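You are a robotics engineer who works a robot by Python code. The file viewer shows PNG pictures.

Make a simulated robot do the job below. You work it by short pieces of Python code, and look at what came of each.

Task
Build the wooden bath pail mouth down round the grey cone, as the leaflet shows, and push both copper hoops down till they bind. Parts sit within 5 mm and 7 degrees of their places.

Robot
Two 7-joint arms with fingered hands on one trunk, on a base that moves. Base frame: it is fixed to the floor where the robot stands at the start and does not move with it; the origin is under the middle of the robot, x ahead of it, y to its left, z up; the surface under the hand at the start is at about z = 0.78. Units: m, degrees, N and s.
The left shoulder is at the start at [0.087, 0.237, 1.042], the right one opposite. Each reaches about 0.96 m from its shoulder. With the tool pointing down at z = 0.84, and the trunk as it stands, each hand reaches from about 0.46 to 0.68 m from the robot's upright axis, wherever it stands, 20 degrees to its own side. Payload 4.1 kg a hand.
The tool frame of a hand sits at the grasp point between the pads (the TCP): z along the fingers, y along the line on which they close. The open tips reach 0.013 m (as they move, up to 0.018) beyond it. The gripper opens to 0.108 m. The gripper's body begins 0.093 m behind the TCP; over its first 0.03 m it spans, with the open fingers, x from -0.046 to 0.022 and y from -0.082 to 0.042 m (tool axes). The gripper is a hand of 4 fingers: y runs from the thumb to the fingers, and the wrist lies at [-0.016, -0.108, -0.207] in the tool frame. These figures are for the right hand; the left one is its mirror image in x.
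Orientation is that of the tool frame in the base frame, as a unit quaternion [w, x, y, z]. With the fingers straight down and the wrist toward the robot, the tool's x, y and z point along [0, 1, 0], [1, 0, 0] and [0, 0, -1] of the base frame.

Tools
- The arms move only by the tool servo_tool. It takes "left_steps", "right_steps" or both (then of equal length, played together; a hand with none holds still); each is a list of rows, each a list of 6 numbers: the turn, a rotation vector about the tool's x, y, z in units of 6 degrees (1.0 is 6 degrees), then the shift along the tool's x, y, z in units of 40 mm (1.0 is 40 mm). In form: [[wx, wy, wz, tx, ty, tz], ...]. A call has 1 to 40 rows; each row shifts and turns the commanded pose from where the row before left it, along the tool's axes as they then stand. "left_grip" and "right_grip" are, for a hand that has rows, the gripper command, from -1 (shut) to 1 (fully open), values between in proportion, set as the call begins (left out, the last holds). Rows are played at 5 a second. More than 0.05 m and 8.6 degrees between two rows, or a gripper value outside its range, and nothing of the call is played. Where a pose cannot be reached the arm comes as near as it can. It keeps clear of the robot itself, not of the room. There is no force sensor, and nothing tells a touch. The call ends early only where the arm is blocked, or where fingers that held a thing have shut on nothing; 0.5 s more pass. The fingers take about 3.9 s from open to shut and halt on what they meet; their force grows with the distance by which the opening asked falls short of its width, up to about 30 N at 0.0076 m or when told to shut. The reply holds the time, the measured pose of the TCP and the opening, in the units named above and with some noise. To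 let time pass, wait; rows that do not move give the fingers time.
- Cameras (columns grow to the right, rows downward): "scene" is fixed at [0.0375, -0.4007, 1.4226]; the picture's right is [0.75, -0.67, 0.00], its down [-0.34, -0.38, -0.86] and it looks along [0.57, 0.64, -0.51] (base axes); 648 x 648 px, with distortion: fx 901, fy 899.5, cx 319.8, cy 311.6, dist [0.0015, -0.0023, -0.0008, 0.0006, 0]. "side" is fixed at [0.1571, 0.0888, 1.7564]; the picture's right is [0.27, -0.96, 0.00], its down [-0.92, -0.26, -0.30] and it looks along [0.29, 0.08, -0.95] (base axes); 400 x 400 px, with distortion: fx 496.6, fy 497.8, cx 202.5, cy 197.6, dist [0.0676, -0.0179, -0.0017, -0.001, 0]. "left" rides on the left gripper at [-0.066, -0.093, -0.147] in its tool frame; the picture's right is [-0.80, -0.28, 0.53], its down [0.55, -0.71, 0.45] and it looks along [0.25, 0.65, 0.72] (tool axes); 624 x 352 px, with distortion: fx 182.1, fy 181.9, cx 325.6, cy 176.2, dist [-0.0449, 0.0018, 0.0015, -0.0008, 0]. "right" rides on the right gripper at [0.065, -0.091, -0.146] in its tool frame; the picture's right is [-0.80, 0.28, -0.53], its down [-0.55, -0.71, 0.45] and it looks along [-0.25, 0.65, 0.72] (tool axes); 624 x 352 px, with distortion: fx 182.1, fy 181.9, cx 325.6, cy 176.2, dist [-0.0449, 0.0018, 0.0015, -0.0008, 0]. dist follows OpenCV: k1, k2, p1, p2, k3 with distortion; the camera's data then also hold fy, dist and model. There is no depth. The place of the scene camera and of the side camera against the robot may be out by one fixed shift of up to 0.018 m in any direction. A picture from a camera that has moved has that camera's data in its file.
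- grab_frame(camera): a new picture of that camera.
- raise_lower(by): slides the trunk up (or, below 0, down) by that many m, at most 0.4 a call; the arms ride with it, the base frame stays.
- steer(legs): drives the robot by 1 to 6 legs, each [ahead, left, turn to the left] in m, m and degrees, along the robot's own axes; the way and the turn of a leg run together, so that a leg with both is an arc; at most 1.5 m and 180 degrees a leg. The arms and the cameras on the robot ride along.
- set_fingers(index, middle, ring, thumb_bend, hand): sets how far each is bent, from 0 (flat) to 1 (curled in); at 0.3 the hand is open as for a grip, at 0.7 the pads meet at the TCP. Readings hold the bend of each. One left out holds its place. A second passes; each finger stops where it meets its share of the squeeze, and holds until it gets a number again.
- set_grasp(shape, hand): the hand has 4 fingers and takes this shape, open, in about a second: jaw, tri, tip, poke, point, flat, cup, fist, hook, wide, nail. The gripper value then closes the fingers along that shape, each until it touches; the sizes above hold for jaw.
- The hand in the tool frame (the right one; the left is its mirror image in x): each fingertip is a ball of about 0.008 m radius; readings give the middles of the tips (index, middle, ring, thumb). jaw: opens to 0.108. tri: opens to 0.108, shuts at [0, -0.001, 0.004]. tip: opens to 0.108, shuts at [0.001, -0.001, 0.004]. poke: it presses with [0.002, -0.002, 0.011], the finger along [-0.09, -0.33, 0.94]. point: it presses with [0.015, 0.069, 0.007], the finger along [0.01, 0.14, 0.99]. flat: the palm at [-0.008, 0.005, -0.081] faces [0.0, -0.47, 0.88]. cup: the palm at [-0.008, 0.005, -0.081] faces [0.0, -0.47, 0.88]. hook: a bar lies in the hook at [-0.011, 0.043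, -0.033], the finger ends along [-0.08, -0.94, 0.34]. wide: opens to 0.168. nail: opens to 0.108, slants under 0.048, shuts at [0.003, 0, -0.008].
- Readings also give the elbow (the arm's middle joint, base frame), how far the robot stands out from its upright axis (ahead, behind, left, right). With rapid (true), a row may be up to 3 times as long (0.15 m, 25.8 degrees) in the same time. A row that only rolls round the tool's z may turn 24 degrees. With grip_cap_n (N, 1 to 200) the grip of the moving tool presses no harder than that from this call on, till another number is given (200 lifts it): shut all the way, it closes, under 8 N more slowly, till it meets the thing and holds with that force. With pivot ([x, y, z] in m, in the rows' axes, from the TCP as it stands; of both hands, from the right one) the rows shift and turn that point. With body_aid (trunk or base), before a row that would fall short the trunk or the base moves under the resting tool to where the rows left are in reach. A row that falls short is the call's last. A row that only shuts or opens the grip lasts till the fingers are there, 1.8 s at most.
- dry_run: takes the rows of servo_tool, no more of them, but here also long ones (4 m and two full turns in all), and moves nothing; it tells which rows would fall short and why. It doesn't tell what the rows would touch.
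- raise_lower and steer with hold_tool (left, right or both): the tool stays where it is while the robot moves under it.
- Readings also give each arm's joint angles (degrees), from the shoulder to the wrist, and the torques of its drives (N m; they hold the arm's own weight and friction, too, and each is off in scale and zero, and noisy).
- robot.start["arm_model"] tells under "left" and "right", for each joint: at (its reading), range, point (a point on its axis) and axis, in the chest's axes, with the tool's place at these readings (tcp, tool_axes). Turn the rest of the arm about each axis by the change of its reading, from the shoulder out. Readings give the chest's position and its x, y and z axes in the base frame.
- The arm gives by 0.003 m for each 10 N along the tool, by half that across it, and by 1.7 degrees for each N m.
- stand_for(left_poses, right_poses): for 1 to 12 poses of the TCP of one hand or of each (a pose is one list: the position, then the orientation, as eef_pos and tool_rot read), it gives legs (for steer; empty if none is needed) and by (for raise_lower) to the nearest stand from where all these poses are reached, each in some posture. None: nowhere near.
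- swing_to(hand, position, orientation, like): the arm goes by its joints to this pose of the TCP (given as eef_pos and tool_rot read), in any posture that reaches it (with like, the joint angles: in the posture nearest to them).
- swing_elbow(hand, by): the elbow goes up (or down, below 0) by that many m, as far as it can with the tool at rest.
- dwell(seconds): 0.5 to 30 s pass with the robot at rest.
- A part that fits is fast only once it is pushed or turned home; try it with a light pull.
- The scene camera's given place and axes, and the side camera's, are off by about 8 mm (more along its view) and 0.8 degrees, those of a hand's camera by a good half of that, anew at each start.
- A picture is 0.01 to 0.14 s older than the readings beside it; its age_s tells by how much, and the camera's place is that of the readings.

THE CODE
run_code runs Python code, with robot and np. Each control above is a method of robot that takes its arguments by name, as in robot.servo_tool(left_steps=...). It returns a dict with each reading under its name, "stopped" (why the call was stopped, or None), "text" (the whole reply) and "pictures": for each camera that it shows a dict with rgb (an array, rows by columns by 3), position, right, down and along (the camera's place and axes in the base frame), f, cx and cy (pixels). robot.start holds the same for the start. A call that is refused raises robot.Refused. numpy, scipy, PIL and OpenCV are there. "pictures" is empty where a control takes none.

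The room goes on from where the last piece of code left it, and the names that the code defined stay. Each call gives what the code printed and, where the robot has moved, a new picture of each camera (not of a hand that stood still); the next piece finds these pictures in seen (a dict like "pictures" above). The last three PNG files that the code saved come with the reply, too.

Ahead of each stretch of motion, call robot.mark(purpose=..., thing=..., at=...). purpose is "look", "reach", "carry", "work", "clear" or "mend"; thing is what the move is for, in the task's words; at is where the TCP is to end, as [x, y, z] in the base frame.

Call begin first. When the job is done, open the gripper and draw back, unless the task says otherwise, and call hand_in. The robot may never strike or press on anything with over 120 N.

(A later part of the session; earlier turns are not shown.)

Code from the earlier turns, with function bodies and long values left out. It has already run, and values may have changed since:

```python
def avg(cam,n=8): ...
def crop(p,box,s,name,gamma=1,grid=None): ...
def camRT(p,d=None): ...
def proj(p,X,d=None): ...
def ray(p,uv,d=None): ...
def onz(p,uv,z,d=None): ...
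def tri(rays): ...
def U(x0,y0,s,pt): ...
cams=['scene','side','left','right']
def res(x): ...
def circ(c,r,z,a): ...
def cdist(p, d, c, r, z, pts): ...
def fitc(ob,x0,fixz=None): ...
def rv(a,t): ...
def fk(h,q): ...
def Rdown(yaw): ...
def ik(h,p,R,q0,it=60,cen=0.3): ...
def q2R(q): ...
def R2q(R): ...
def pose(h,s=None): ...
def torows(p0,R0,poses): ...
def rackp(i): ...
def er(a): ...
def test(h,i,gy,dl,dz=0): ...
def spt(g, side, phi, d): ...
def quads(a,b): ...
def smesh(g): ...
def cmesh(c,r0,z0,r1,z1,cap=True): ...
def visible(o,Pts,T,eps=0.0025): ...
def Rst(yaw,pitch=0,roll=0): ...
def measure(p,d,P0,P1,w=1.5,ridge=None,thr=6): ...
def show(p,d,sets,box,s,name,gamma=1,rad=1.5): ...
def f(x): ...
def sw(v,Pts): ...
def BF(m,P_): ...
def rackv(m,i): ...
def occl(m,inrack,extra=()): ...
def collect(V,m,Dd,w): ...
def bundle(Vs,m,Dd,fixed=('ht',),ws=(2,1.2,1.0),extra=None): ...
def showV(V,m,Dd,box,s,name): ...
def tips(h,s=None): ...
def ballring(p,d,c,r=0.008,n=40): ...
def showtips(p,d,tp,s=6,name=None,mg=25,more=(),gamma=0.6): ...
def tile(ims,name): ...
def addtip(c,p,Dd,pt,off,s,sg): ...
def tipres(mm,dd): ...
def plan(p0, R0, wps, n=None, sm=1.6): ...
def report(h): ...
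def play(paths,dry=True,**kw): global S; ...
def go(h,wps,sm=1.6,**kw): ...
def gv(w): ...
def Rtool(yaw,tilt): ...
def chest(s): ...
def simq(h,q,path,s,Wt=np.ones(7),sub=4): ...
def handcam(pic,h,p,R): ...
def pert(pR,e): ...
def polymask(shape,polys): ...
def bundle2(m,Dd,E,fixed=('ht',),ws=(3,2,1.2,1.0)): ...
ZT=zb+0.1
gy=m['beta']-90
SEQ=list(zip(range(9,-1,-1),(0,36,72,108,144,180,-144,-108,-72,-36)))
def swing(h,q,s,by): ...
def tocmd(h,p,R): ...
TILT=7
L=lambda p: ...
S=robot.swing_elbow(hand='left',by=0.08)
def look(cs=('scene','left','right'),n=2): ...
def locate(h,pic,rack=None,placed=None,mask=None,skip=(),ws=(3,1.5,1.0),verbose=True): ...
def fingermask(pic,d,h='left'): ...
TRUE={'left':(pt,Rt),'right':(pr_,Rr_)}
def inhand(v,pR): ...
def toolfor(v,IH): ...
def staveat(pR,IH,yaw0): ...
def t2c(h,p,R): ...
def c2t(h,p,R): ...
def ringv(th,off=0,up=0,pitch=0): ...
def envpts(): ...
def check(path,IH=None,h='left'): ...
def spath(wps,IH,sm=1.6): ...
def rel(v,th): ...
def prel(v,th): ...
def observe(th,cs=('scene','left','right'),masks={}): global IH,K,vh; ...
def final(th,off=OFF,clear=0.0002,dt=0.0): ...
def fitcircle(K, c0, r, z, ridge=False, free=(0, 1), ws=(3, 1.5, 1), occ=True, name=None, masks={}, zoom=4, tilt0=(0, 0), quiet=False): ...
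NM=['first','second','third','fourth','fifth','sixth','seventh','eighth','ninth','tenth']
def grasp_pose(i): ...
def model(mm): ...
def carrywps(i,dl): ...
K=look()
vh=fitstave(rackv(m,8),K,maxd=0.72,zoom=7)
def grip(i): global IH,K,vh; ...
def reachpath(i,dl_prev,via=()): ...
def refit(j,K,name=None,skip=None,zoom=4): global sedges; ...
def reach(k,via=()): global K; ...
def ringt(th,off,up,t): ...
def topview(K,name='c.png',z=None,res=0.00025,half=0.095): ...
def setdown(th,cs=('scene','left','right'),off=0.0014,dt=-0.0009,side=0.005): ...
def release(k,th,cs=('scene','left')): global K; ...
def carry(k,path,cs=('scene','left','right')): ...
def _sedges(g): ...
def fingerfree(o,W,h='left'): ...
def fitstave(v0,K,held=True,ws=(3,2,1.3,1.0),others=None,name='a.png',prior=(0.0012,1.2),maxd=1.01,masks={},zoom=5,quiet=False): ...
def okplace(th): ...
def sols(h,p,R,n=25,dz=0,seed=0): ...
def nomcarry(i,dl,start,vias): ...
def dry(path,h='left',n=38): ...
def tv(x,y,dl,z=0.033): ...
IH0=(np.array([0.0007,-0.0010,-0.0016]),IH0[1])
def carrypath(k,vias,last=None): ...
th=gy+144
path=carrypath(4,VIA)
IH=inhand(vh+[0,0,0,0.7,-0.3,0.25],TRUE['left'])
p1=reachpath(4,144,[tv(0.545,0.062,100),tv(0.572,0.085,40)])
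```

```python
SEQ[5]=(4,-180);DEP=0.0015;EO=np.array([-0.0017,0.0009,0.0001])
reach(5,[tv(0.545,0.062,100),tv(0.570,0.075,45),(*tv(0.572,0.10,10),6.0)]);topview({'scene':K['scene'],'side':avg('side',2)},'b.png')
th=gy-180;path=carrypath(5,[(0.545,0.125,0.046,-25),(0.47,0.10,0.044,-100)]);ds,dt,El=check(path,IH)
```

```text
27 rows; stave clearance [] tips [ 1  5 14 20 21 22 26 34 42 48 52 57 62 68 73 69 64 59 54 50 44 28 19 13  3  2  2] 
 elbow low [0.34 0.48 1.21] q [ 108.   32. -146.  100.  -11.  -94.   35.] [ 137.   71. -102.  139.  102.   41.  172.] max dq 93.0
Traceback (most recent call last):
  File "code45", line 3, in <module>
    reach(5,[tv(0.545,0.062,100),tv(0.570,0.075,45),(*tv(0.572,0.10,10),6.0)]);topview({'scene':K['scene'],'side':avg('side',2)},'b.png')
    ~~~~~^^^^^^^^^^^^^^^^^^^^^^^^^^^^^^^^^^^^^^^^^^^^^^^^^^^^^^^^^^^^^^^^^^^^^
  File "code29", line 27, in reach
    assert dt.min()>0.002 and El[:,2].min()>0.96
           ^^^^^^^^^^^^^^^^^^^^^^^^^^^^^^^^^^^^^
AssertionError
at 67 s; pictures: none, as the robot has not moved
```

```python
def tv(x,y,dl,z=0.035,tilt=TILT): return (np.array([x,y,ZT+z]),Rtool(gy+dl-1,tilt),0.035)
def reach(k,via=()):
    global K
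    i=SEQ[k][0];path=reachpath(i,SEQ[k-1][1],via);ds,dt,El=check(path)
    Q=np.array([a[0] for a in simq('left',S['left_joint angles'],path,S)])
    assert dt[2:-4].min()>0.010 and El[:,2].min()>0.96 and np.abs(np.diff(Q,axis=0)).max()<28 and Q[:,5].max()<-15
    robot.mark(purpose='reach',thing=NM[k]+' stave',at=L(grasp_pose(i)[0]))
    play({'left':path},left_grip=gv(0.026))
    K=look(cams);TRUE['left']=locate('left',K['left']);TRUE['right']=locate('right',K['right'],verbose=False)
    e=TRUE['left'][0]-grasp_pose(i)[0];print('grasp error mm',(e*1e3).round(1))
    refit(0,K);refit(k-1,K,'c.png');topview({c:K[c] for c in('scene','side')},'b.png')
    assert np.abs(e[:2]).max()<0.0022 and -0.0018<e[2]<0.0012
    grip(i)
reach(5,[tv(0.545,0.062,100,tilt=2),tv(0.572,0.085,40,tilt=-7)])
th=gy-180;path=carrypath(5,[(0.545,0.125,0.046,-25),(0.47,0.10,0.044,-100)]);ds,dt,El=check(path,IH)
```

```text
25 rows; stave clearance [] tips [ 1  5 15 21 22 24 28 36 44 50 55 61 67 72 68 61 49 36 27 22 21 13  3  2  2] 
 elbow low [0.33 0.51 1.16] q [  92.   32. -107.  111.   64.  -93.  -44.] [127.  75. -84. 137. 134. -36. 172.] max dq 18.0
left t 72.3 stop None p [0.5795 0.1633 0.891 ] err mm [-0.9  1.3  0.8] deg [0.18 0.26 0.16] w 0.0245 
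  q [91.8, 73.7, -84.4, 112.9, 131.3, -44.9, -42.1] tips [[-0.0089, 0.0202, 0.0048], [0.0092, 0.0201, 0.004], [0.0271, -0.0063, -0.0606], [0.0006, -0.0216, 0.0036]] chest [0.0041, -0.0009, 1.0336]
locate left 395 0.12 vs reading mm [-0.1 -0.7 -0.4] sd [0.1 0.1 0.3] vs cmd mm [-1.1  0.6  0.4] deg [0.31 0.29 0.22]
grasp error mm [ 0.6 -0.3  0.3]
0 {'top_r': 1.1, 'top_t': -0.7, 'foot_r': 0.5, 'foot_t': -0.8, 'z': -0.5, 'yaw': -2.5, 'pitch': 0.3, 'roll': 0.2}
4 {'top_r': 1.2, 'top_t': -1.1, 'foot_r': -0.4, 'foot_t': -1.4, 'z': -0.3, 'yaw': -1.0, 'pitch': 0.9, 'roll': -0.0}
left t 74.0 stop None p [0.5795 0.1633 0.8912] err mm [-0.9  1.3  1. ] deg [0.18 0.27 0.27] w 0.0022 
  q [91.8, 73.7, -84.4, 112.9, 131.2, -44.9, -42.0] tips [[-0.0097, 0.0078, 0.0056], [0.0095, 0.0089, 0.0046], [0.0266, -0.0065, -0.0647], [-0.001, -0.0114, 0.0035]] chest [0.0041, -0.0009, 1.0336]
locate left 357 0.11 vs reading mm [-0.1 -0.7 -0.4] sd [0.1 0.1 0.3] vs cmd mm [-1.   0.6  0.6] deg [0.27 0.26 0.29]
stave [  0.5789   0.1632   0.8917 -86.4923   0.6135   0.1677] moved [ 0.1 -1.3  0.1 -2.3  0.6  0.2] sd [0.17 0.23 0.25 0.47 0.28 0.26] {'scene': 46, 'left': 53}
in hand [-0.4694 -0.5256 -0.9962]
29 rows; stave clearance [ 2  2  2 10 18 20 20 20 22 27 34 41 31 23 17 12 10 11 13 16 16 17 19 22 26 27 20 12 10] tips [23 24 27 35 45 55 67 75 78 71 65 59 54 49 46 43 42 41 40 37 34 33 33 33 35 34 26 15 11] 
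 elbow low [0.45 0.35 1.13] q [  91.   32.  -84.   99.  127. -115. -149.] [109.  74. -68. 126. 147. -46. -42.] max dq 7.0
at 74 s; pictures: scene, left, side, c.png, b.png
```

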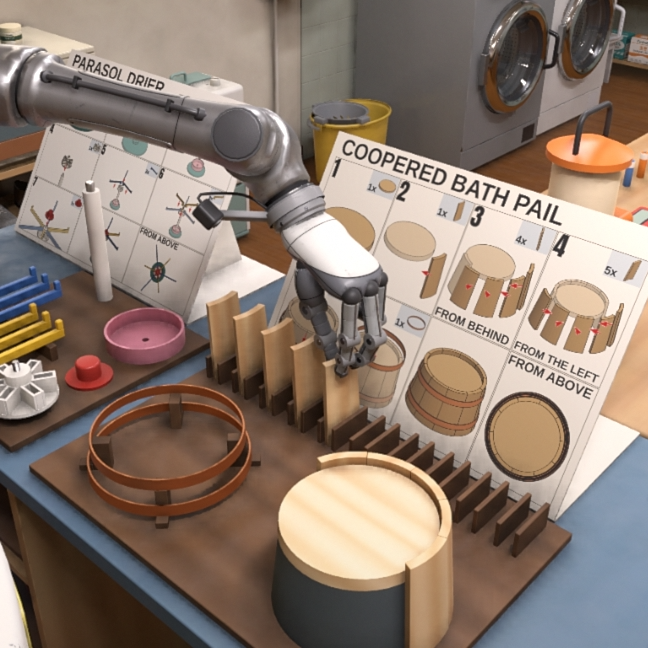

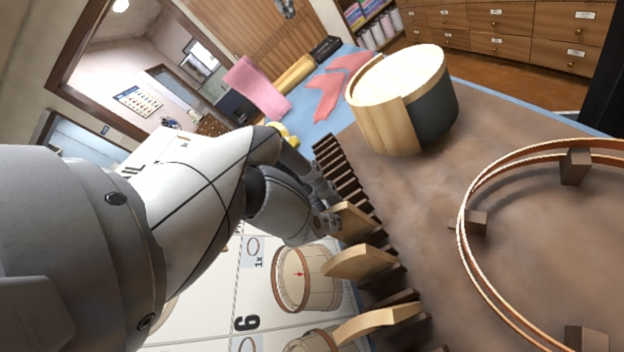

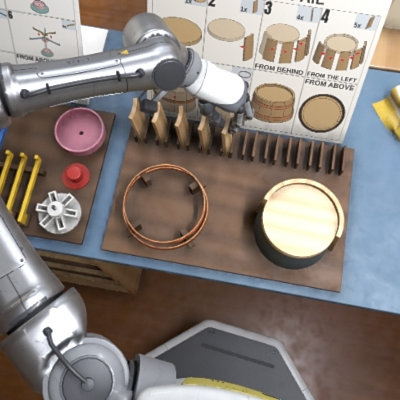

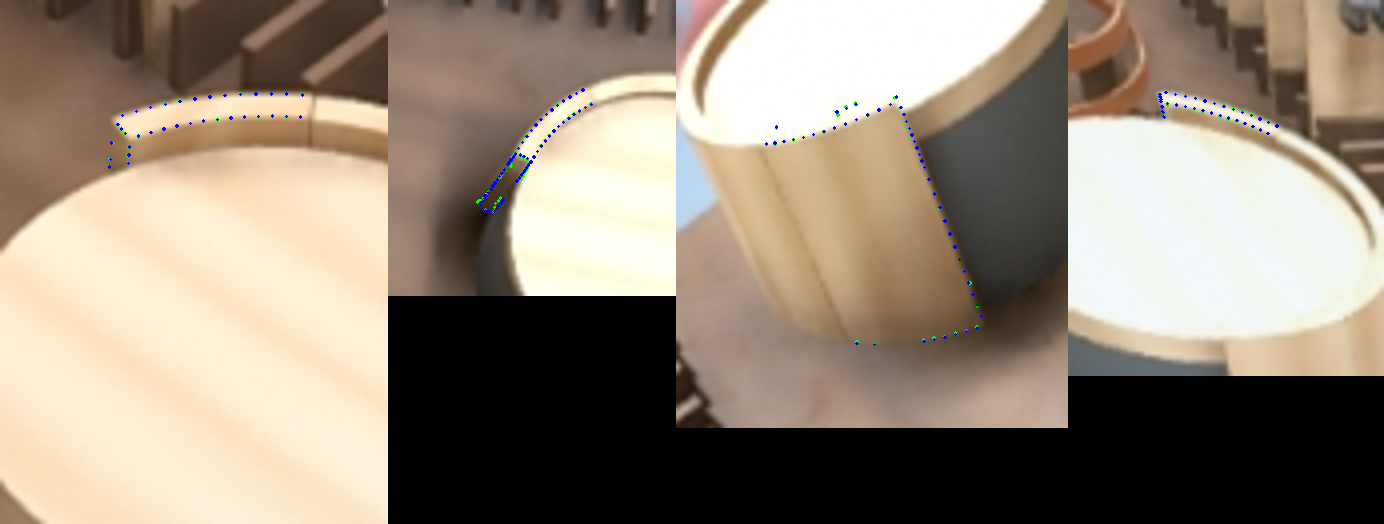

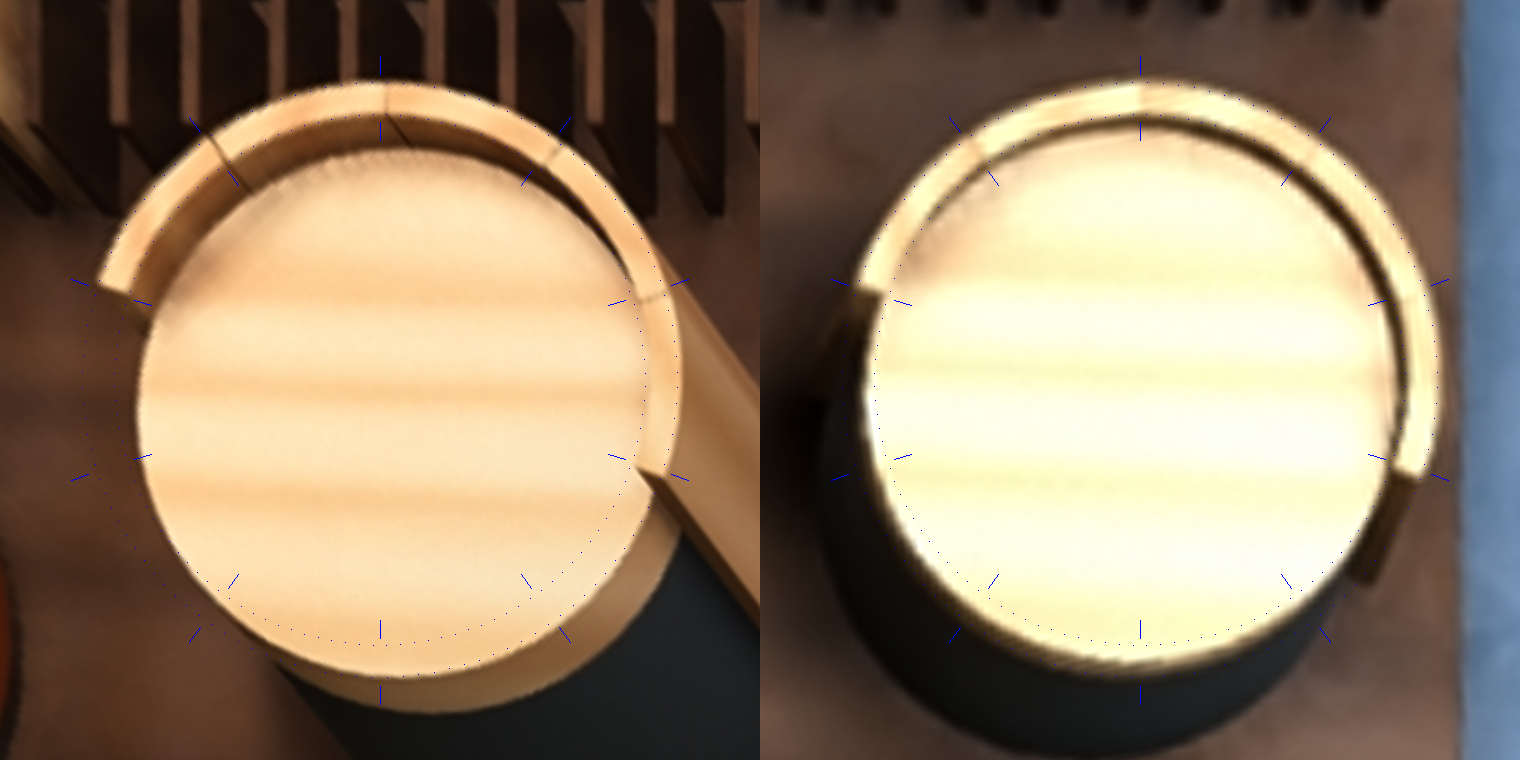

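```python
path=carrypath(5,[(0.545,0.13,0.046,-25),(0.47,0.113,0.044,-100)]);ds,dt,El=check(path,IH)
assert ds[4:].min()>0.008
carry(5,path)
```

```text
29 rows; stave clearance [ 2  2  2 10 18 20 20 20 21 27 35 43 40 33 28 24 22 21 22 24 24 24 24 26 28 28 20 12 10] tips [23 24 27 35 44 53 63 70 74 77 71 65 61 57 54 52 50 48 47 42 38 36 35 35 36 34 26 15 11] 
 elbow low [0.44 0.36 1.13] q [  91.   32.  -84.   99.  127. -115. -149.] [109.  74. -68. 126. 147. -46. -42.] max dq 7.0
left t 80.3 stop None p [0.4178 0.0669 0.9042] err mm [-2.1  0.9 -0.9] deg [0.11 0.12 0.3 ] w 0.0023 
  q [115.7, 31.7, -88.7, 124.4, 128.4, -106.5, -153.8] tips [[-0.0097, 0.0078, 0.0056], [0.01, 0.0092, 0.0048], [0.0267, -0.0055, -0.0708], [-0.001, -0.0114, 0.0035]] chest [0.0047, -0.0015, 1.0339]
elbow [0.4278, 0.2449, 1.2401]
locate left 447 0.18 vs reading mm [ 1.2 -0.3  0.5] sd [0.2 0.3 0.3] vs cmd mm [-0.9  0.5 -0.4] deg [ 0.13 -0.01  0.31]
stave [   0.4192    0.0663    0.9054 -266.1789    1.37      0.441 ] moved [-0.3  0.3 -0.2 -2.   1.2  0.7] sd [0.17 0.17 0.25 0.43 0.2  0.27] {'scene': 68, 'left': 38, 'right': 51}
{'top_r': 10.8, 'top_t': 9.2, 'foot_r': 8.4, 'foot_t': 9.7, 'z': 13.8, 'yaw': -1.9, 'pitch': 1.4, 'roll': 0.4}
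thumb over disc mm 9.4 in hand [-0.1607 -0.2153 -0.7577]
at 80 s; pictures: scene, left, side, a.png
```

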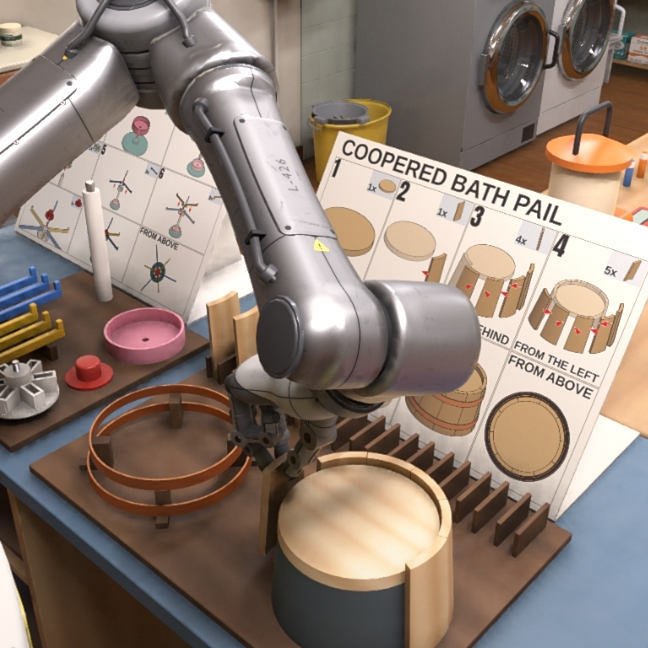

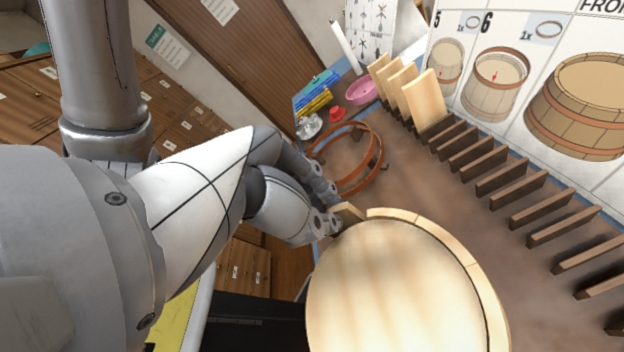

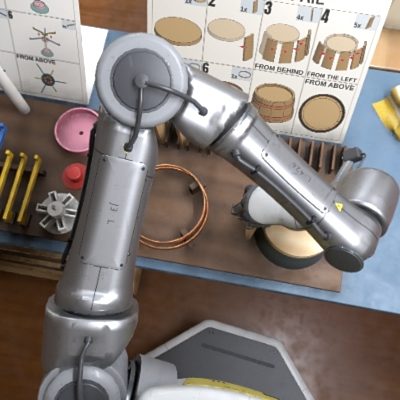

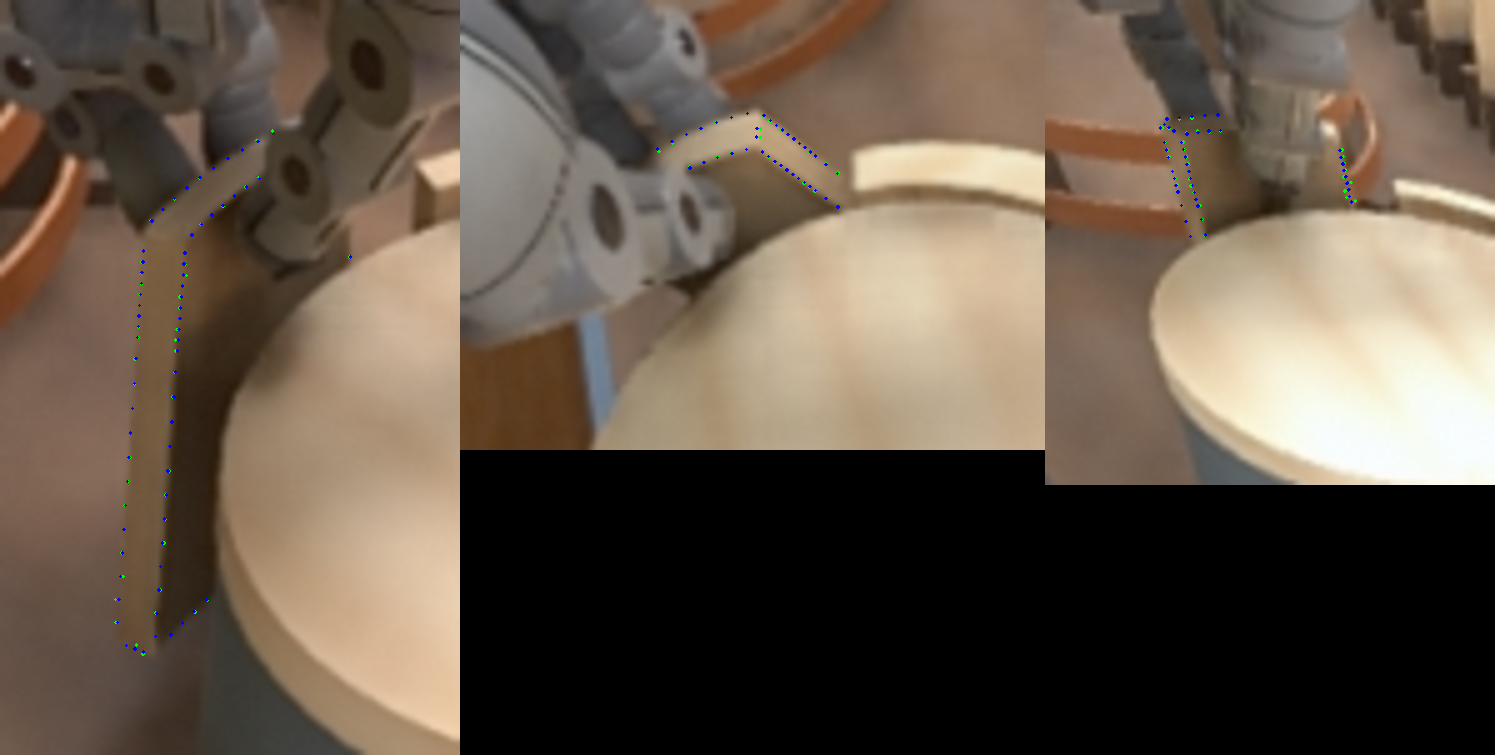

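```python
setdown(th,off=0.001,dt=-0.0005);okplace(th);release(5,th)
```

```text
left t 81.8 stop None p [0.4285 0.0575 0.8993] err mm [-2.   0.2 -0.4] deg [-0.    0.1  -0.29] w 0.0023 
  q [115.2, 29.5, -89.7, 120.8, 127.9, -107.6, -153.5] tips [[-0.0097, 0.0078, 0.0056], [0.0094, 0.0092, 0.0044], [0.0267, -0.0055, -0.0708], [-0.001, -0.0114, 0.0035]] chest [0.0047, -0.0016, 1.0339]
locate left 405 0.2 vs reading mm [ 1.6 -0.   0.3] sd [0.2 0.3 0.3] vs cmd mm [-0.4  0.2 -0.1] deg [-0.01 -0.12 -0.25]
stave [   0.4305    0.0573    0.9    -265.1111    0.0874    0.4621] moved [ 0.2  0.1 -0.4 -0.3 -0.1  0.6] sd [0.21 0.24 0.31 0.49 0.29 0.31] {'scene': 49, 'left': 23, 'right': 30}
{'top_r': 0.7, 'top_t': -1.2, 'foot_r': 0.6, 'foot_t': -0.5, 'z': 8.3, 'yaw': -0.9, 'pitch': 0.1, 'roll': 0.5}
thumb over disc mm 4.1 in hand [-0.3714 -0.1578 -0.3858]
left t 83.4 stop None p [0.4284 0.0575 0.8994] err mm [-2.1  0.2 -0.3] deg [-0.    0.1  -0.29] w 0.0168 
  q [115.2, 29.5, -89.7, 120.9, 127.9, -107.6, -153.5] tips [[-0.0084, 0.0155, 0.004], [0.0083, 0.016, 0.0037], [0.0269, -0.0073, -0.06], [-0.0001, -0.0182, 0.0027]] chest [0.0047, -0.0016, 1.0339]
locate left 405 0.2 vs reading mm [ 1.7 -0.   0.2] sd [0.2 0.3 0.3] vs cmd mm [-0.4  0.2 -0.1] deg [-0.02 -0.13 -0.26]
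at 83 s; pictures: scene, left, side, a.png, b.png
```

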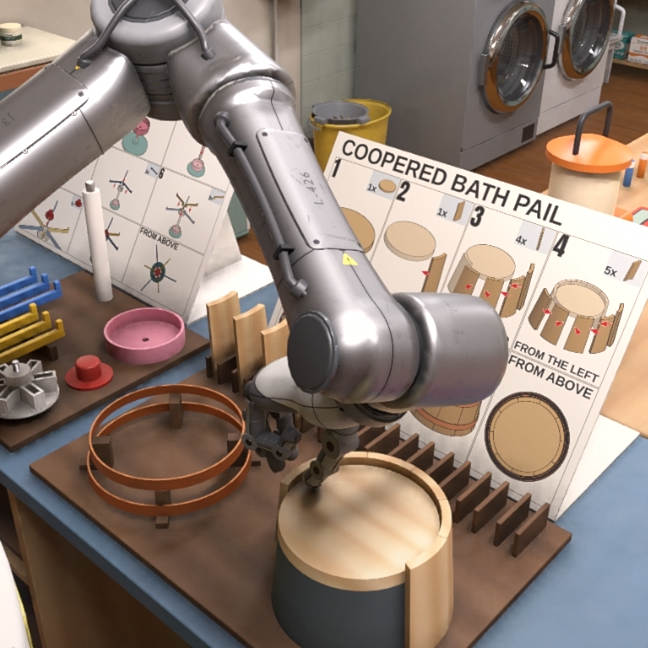

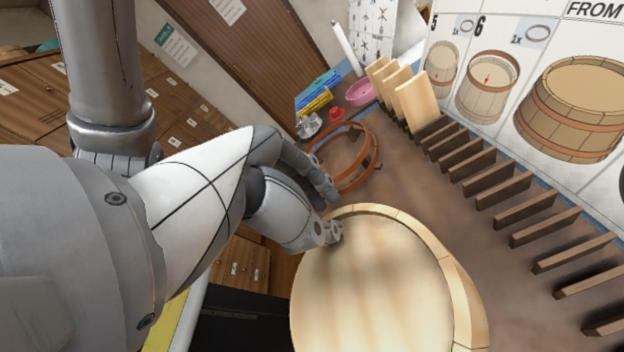

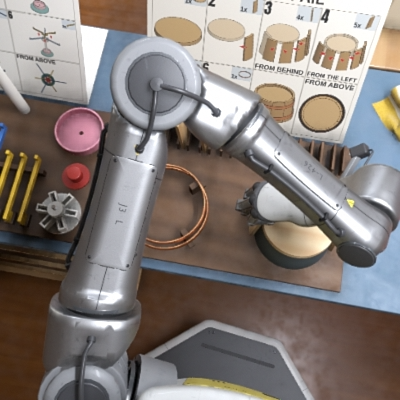

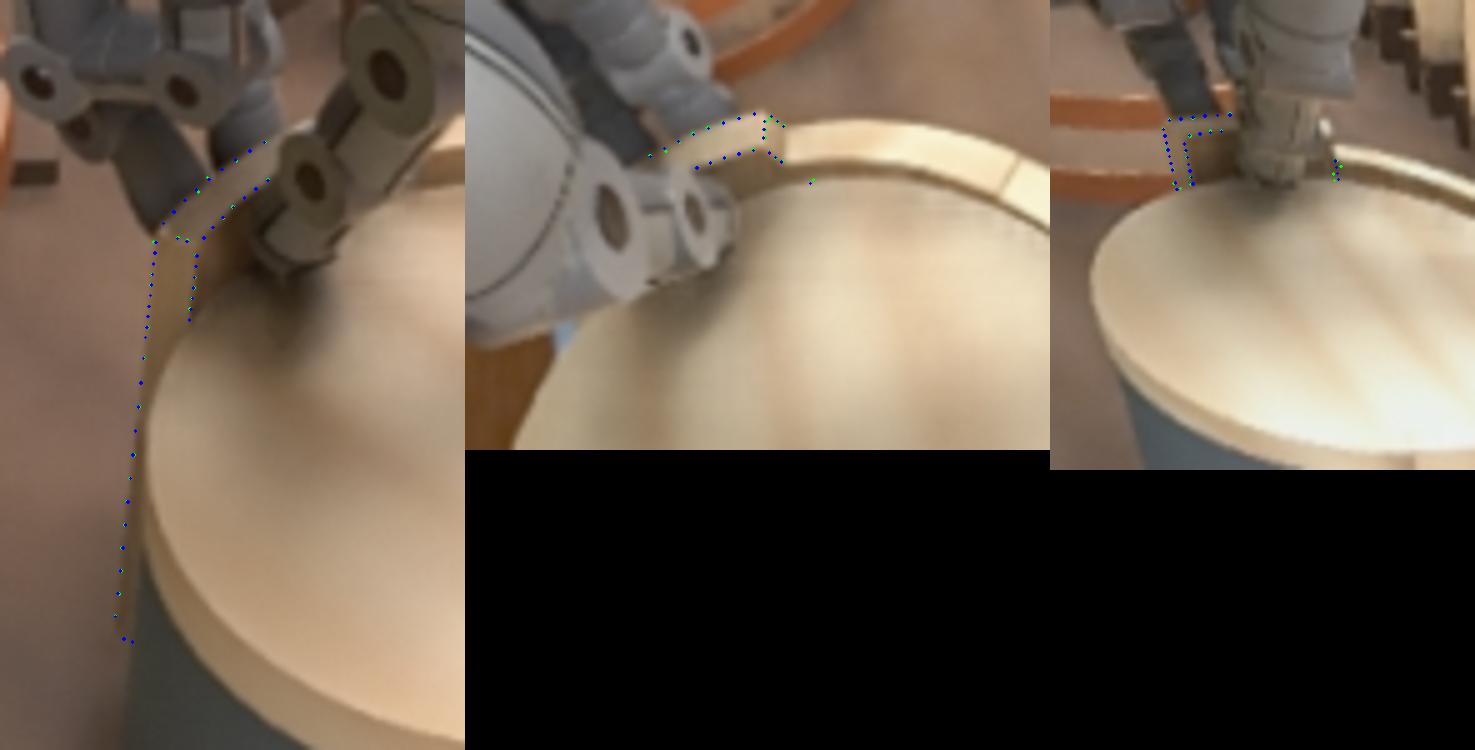

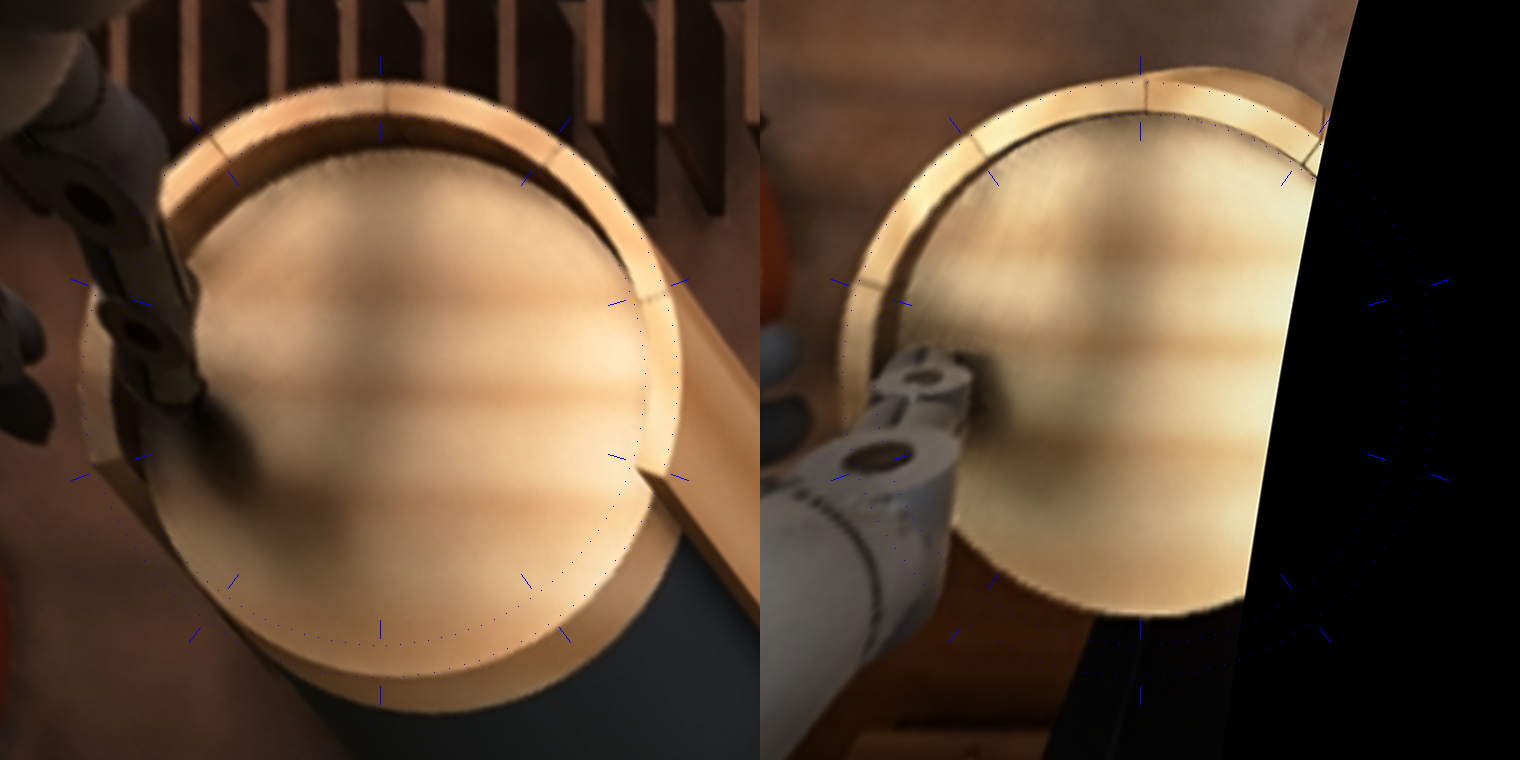

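```python
DEP=0.0019;EO=np.array([-0.0013,0.0008,0.0002])
reach(6,[tv(0.49,0.12,-100,z=0.032)])
th=gy-144;path=carrypath(6,[(0.54,0.165,0.05,-20),(0.44,0.11,0.048,-85)]);ds,dt,El=check(path,IH)
assert ds[4:].min()>0.008
carry(6,path)
```

```text
29 rows; stave clearance [] tips [ 5  9 17 23 22 22 23 26 33 41 47 51 55 61 67 59 50 41 34 28 23 21 21 21 21 13  4  4  4] 
 elbow low [0.43 0.23 1.24] q [ 113.   30. -120.   94.  128. -109. -155.] [120.  73. -89. 120. 164. -41. -71.] max dq 6.0
left t 89.6 stop None p [0.5757 0.2069 0.8888] err mm [ 0.2  0.1 -0.9] deg [0.06 0.25 0.05] w 0.0243 
  q [99.8, 77.4, -96.6, 110.2, 142.7, -45.1, -55.3] tips [[-0.0084, 0.0197, 0.0036], [0.0087, 0.0212, 0.0046], [0.0269, -0.0073, -0.06], [0.0012, -0.0217, 0.0026]] chest [0.0038, -0.0005, 1.0358]
locate left 443 0.11 vs reading mm [-0.6  1.   0.5] sd [0.1 0.1 0.3] vs cmd mm [-0.4  1.1 -0.4] deg [0.1  0.4  0.06]
grasp error mm [ 0.9  0.3 -0.6]
0 {'top_r': 1.0, 'top_t': -0.6, 'foot_r': 0.5, 'foot_t': -0.7, 'z': -0.7, 'yaw': -2.5, 'pitch': 0.3, 'roll': 0.2}
5 {'top_r': 1.7, 'top_t': -2.2, 'foot_r': 1.7, 'foot_t': -2.4, 'z': -0.5, 'yaw': -1.2, 'pitch': 0.0, 'roll': -0.0}
left t 91.3 stop None p [0.5756 0.2067 0.8889] err mm [ 0.1 -0.1 -0.8] deg [0.06 0.25 0.05] w 0.0042 
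  q [99.8, 77.4, -96.6, 110.2, 142.7, -45.1, -55.3] tips [[-0.0101, 0.0096, 0.0044], [0.0088, 0.0103, 0.0039], [0.027, -0.0082, -0.0666], [-0.0012, -0.009, 0.0032]] chest [0.0038, -0.0006, 1.0358]
locate left 405 0.11 vs reading mm [-0.5  1.   0.6] sd [0.1 0.1 0.3] vs cmd mm [-0.5  0.9 -0.2] deg [0.1  0.36 0.05]
stave [  0.574    0.2064   0.8924 -84.4871   2.3197   0.7463] moved [-0.3 -2.8  0.8 -0.3  2.3  0.7] sd [0.16 0.24 0.25 0.45 0.3  0.25] {'scene': 44, 'left': 54}
in hand [-1.2433  1.5956 -2.6991]
Traceback (most recent call last):
  File "code49", line 3, in <module>
    reach(6,[tv(0.49,0.12,-100,z=0.032)])
    ~~~~~^^^^^^^^^^^^^^^^^^^^^^^^^^^^^^^^
  File "code46", line 14, in reach
    grip(i)
    ~~~~^^^
  File "code27", line 8, in grip
    tp=np.array(S['left_fingertips']);assert 0.018<tp[:2,1].mean()-tp[3,1]<0.025 and np.abs(IH[0]-IH0[0]).max()<0.0025
                                             ^^^^^^^^^^^^^^^^^^^^^^^^^^^^^^^^^^^^^^^^^^^^^^^^^^^^^^^^^^^^^^^^^^^^^^^^^
AssertionError
at 91 s; pictures: scene, left, side, c.png, b.png
```

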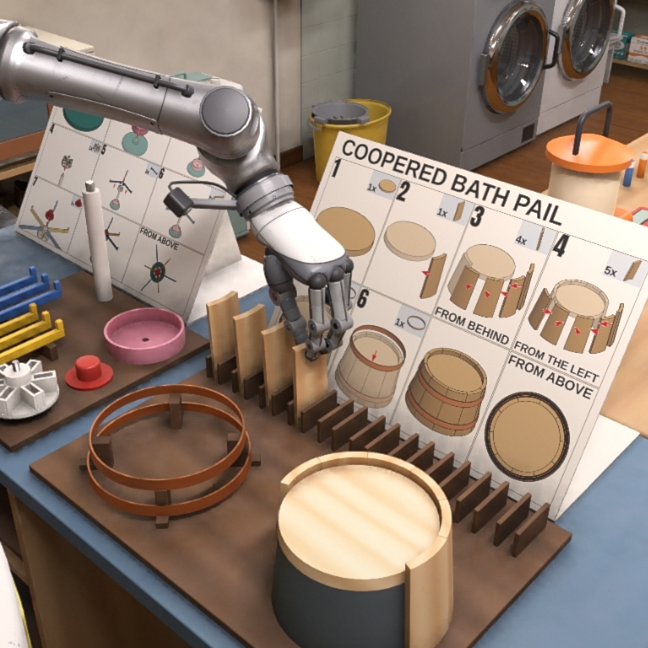

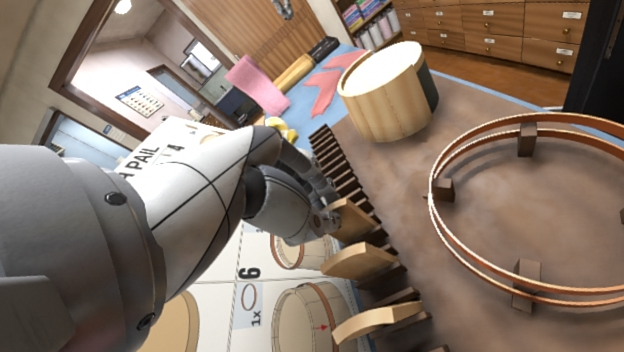

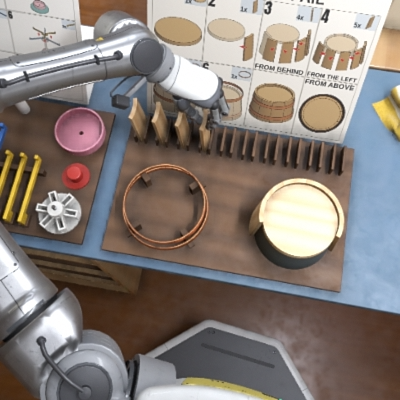

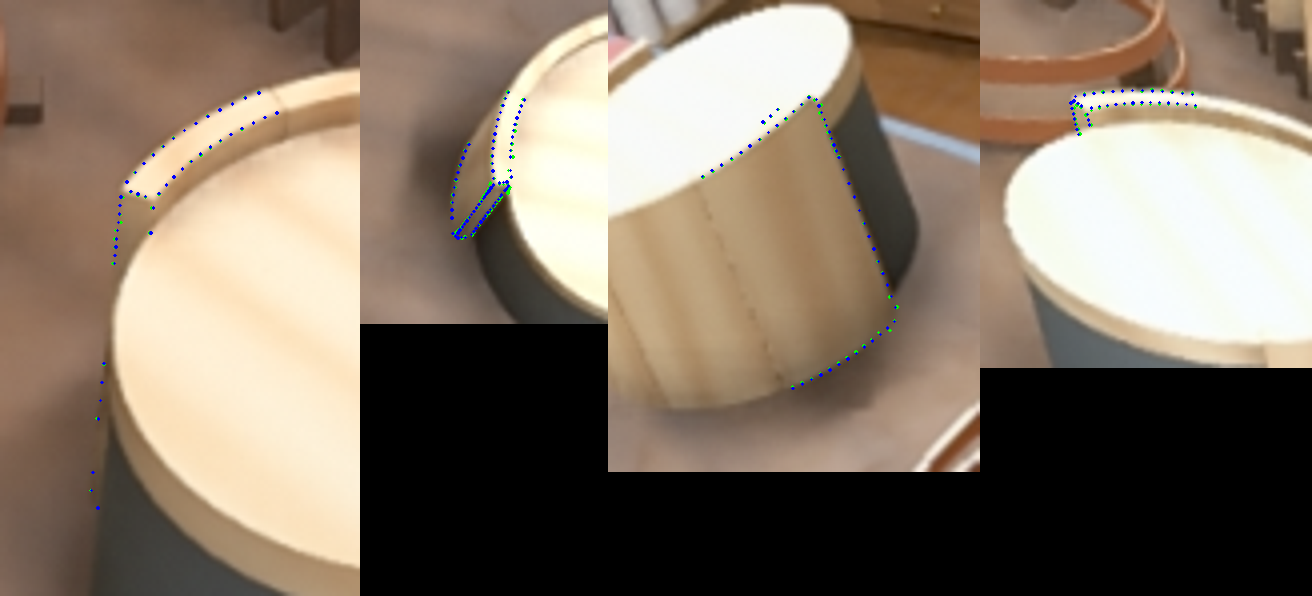

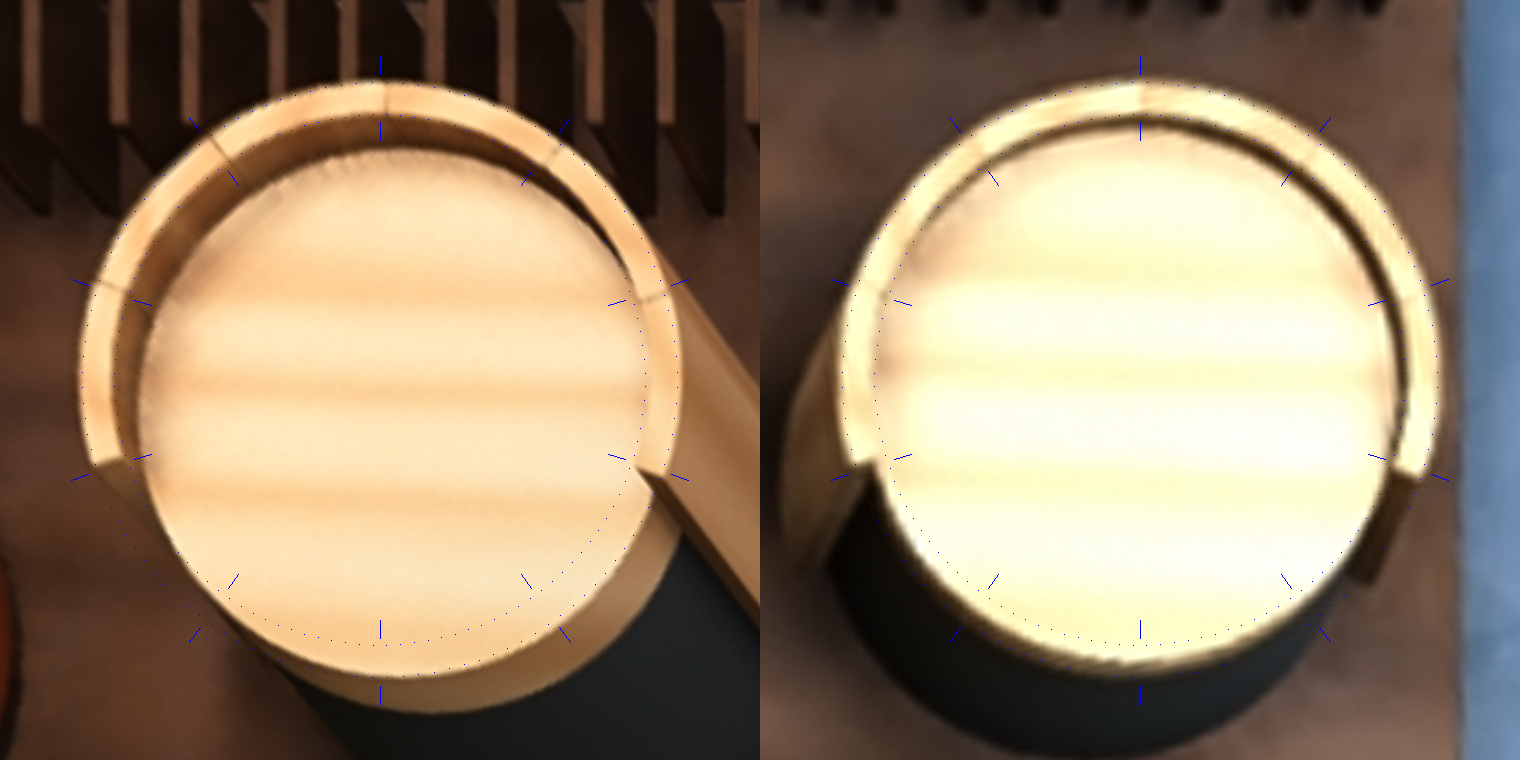

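```python
IH0=(np.array([0.0,0.0,-0.0018]),IH0[1])
th=gy-144;path=carrypath(6,[(0.54,0.165,0.05,-20),(0.44,0.11,0.048,-85)]);ds,dt,El=check(path,IH)
assert ds[4:].min()>0.008
carry(6,path)
```

```text
25 rows; stave clearance [ 2  2  2 11 19 23 23 24 30 29 26 25 24 20 13  8  5  4 10 14 19 24 20 12 10] tips [25 26 28 36 47 60 75 86 93 82 73 64 57 51 47 42 39 33 29 27 28 32 24 13  9] 
 elbow low [0.46 0.25 1.16] q [  99.   30.  -96.  103.  142. -110. -118.] [103.  78. -74. 117. 154. -46. -54.] max dq 5.0
Traceback (most recent call last):
  File "code50", line 4, in <module>
    assert ds[4:].min()>0.008
           ^^^^^^^^^^^^^^^^^^
AssertionError
at 91 s; pictures: none, as the robot has not moved
```

```python
path=carrypath(6,[(0.54,0.165,0.05,-20),(0.425,0.113,0.048,-95)]);ds,dt,El=check(path,IH)
assert ds[4:].min()>0.008
carry(6,path)
```

```text
25 rows; stave clearance [ 2  2  2 11 19 23 23 24 30 25 21 19 17 17 18 21 16 13 15 20 22 26 20 12 10] tips [25 26 28 36 47 60 75 85 93 86 77 69 63 58 55 52 47 40 33 29 30 33 24 13  9] 
 elbow low [0.46 0.25 1.16] q [  98.   30.  -96.  103.  142. -110. -118.] [103.  78. -74. 117. 154. -46. -54.] max dq 5.0
left t 96.8 stop None p [0.3752 0.0383 0.9028] err mm [-1.2 -0.  -1.1] deg [ 0.02  0.01 -0.14] w 0.0028 
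  q [107.0, 30.1, -80.0, 115.4, 144.3, -105.4, -122.1] tips [[-0.0088, 0.0098, 0.0048], [0.0088, 0.0103, 0.0039], [0.0273, -0.0038, -0.0715], [-0.0018, -0.0102, 0.0027]] chest [0.0028, -0.0019, 1.0331]
elbow [0.4543, 0.2481, 1.187]
locate left 437 0.18 vs reading mm [0.9 1.4 0.6] sd [0.3 0.2 0.3] vs cmd mm [-0.3  1.4 -0.5] deg [ 0.2  -0.05 -0.09]
stave [   0.3764    0.0406    0.9057 -229.0447   -0.7052    0.0999] moved [ 0.2 -0.7 -0.7 -0.7 -0.9  0.5] sd [0.14 0.13 0.21 0.21 0.1  0.22] {'scene': 90, 'left': 41, 'right': 71}
{'top_r': 10.1, 'top_t': 8.9, 'foot_r': 11.3, 'foot_t': 8.9, 'z': 14.0, 'yaw': -0.8, 'pitch': -0.7, 'roll': 0.1}
thumb over disc mm 8.8 in hand [-0.922   0.8846 -2.1358]
at 97 s; pictures: scene, left, side, a.png
```

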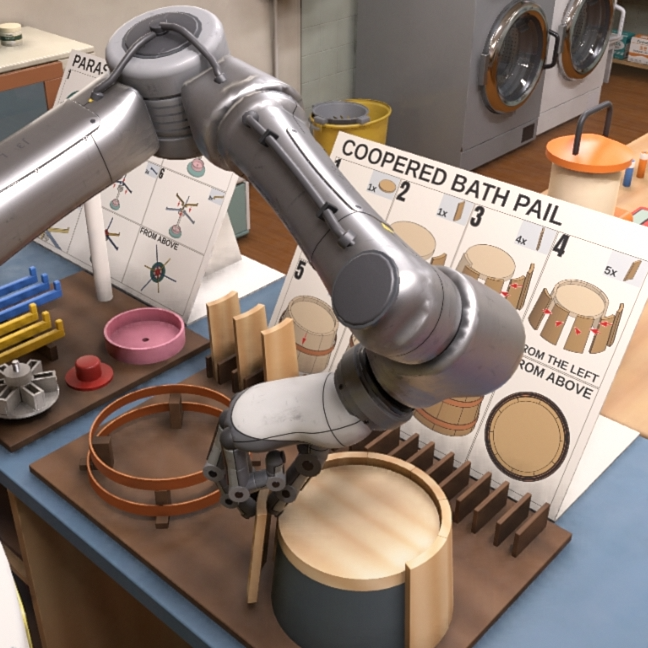

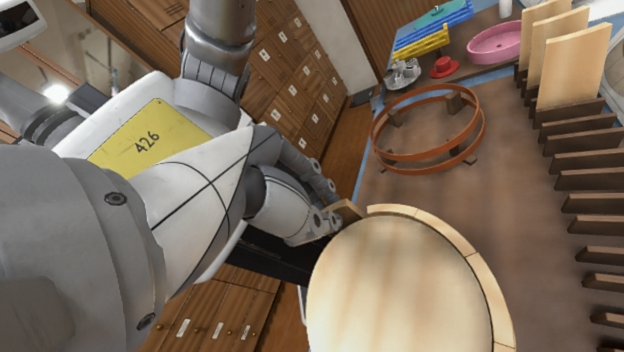

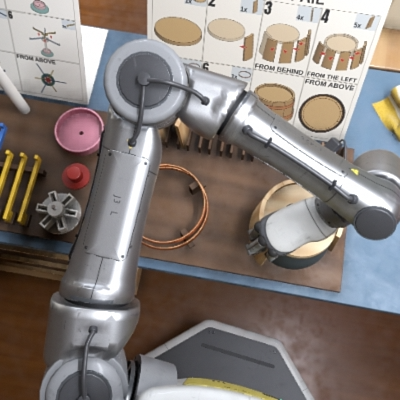

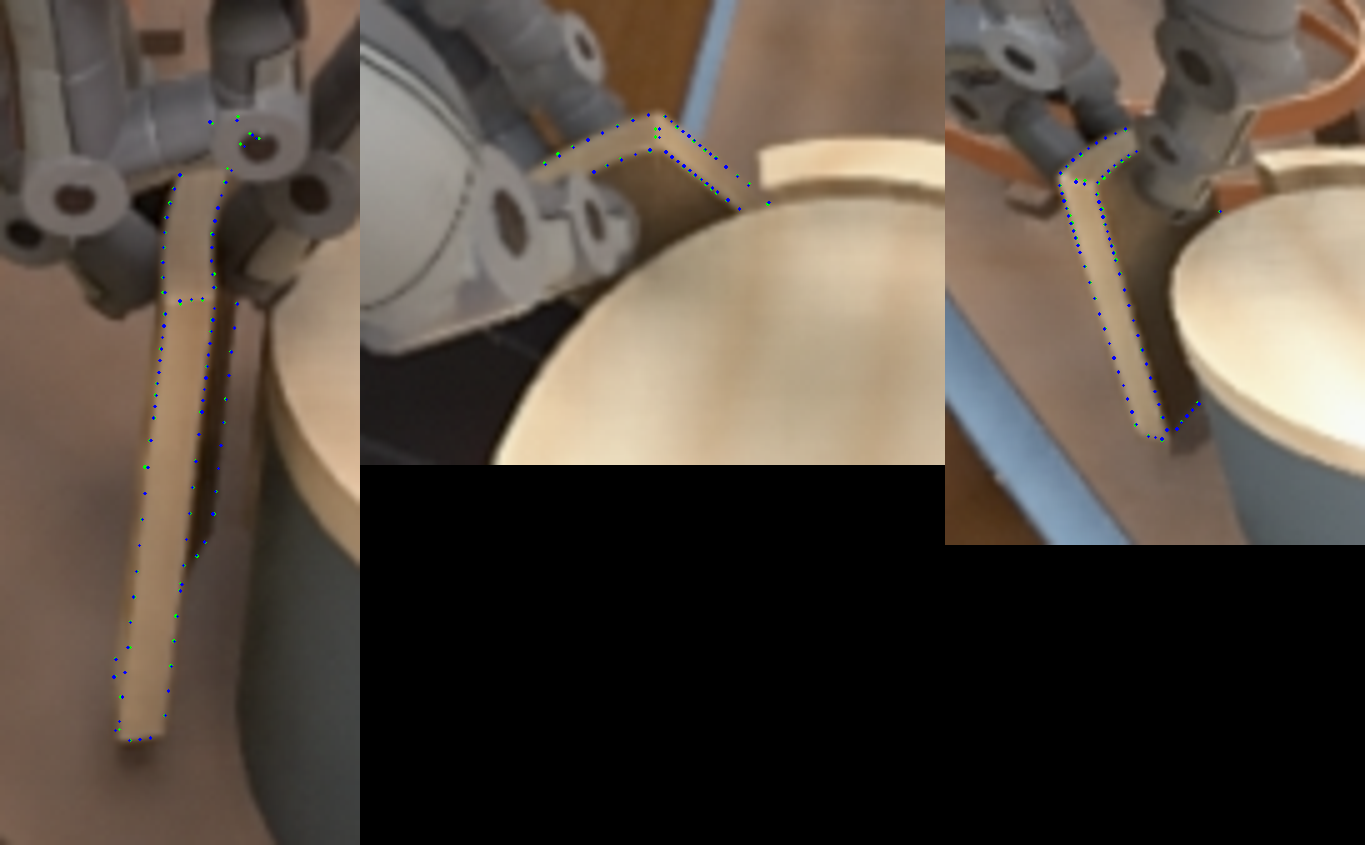

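```python
def okplace(th,t0=-1.5):
    r=rel(vh,th);assert abs(r['top_t']-t0)<1.6 and abs(r['foot_t']-t0)<2.6 and r['foot_r']<5 and r['top_r']<3.5 and r['z']<11.5
setdown(th,off=0.0012,dt=-0.0016);okplace(th);release(6,th)
```

```text
left t 98.3 stop None p [0.3884 0.0387 0.8998] err mm [-1.8  0.   1.1] deg [ 0.17  0.11 -0.13] w 0.0033 
  q [106.1, 30.3, -80.3, 113.8, 142.7, -106.1, -122.8] tips [[-0.0088, 0.0098, 0.0048], [0.0088, 0.0103, 0.0039], [0.0273, -0.0038, -0.0715], [-0.0018, -0.0102, 0.0027]] chest [0.003, -0.0019, 1.0331]
locate left 428 0.19 vs reading mm [ 1.   0.6 -0.8] sd [0.3 0.2 0.3] vs cmd mm [-0.8  0.6  0.2] deg [ 0.22 -0.01 -0.14]
stave [   0.3897    0.0403    0.9015 -228.3314    0.7391    0.0564] moved [ 0.   0.1  0.2 -0.   0.8  0. ] sd [0.17 0.15 0.22 0.38 0.14 0.27] {'scene': 74, 'left': 26, 'right': 51}
{'top_r': 1.0, 'top_t': -0.8, 'foot_r': -0.3, 'foot_t': -0.7, 'z': 9.8, 'yaw': -0.1, 'pitch': 0.7, 'roll': 0.1}
thumb over disc mm 4.5 in hand [-0.9964  0.9688 -2.3684]
left t 99.9 stop None p [0.3884 0.0386 0.8998] err mm [-1.8 -0.1  1.1] deg [ 0.17  0.11 -0.13] w 0.0156 
  q [106.1, 30.3, -80.2, 113.8, 142.7, -106.1, -122.8] tips [[-0.0092, 0.0157, 0.0053], [0.009, 0.016, 0.0036], [0.0271, -0.0086, -0.0597], [0.001, -0.0171, 0.0028]] chest [0.003, -0.0019, 1.0331]
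locate left 433 0.19 vs reading mm [ 1.   0.7 -0.8] sd [0.3 0.2 0.3] vs cmd mm [-0.8  0.6  0.3] deg [ 0.22 -0.01 -0.14]
at 100 s; pictures: scene, left, side, a.png, b.png
```

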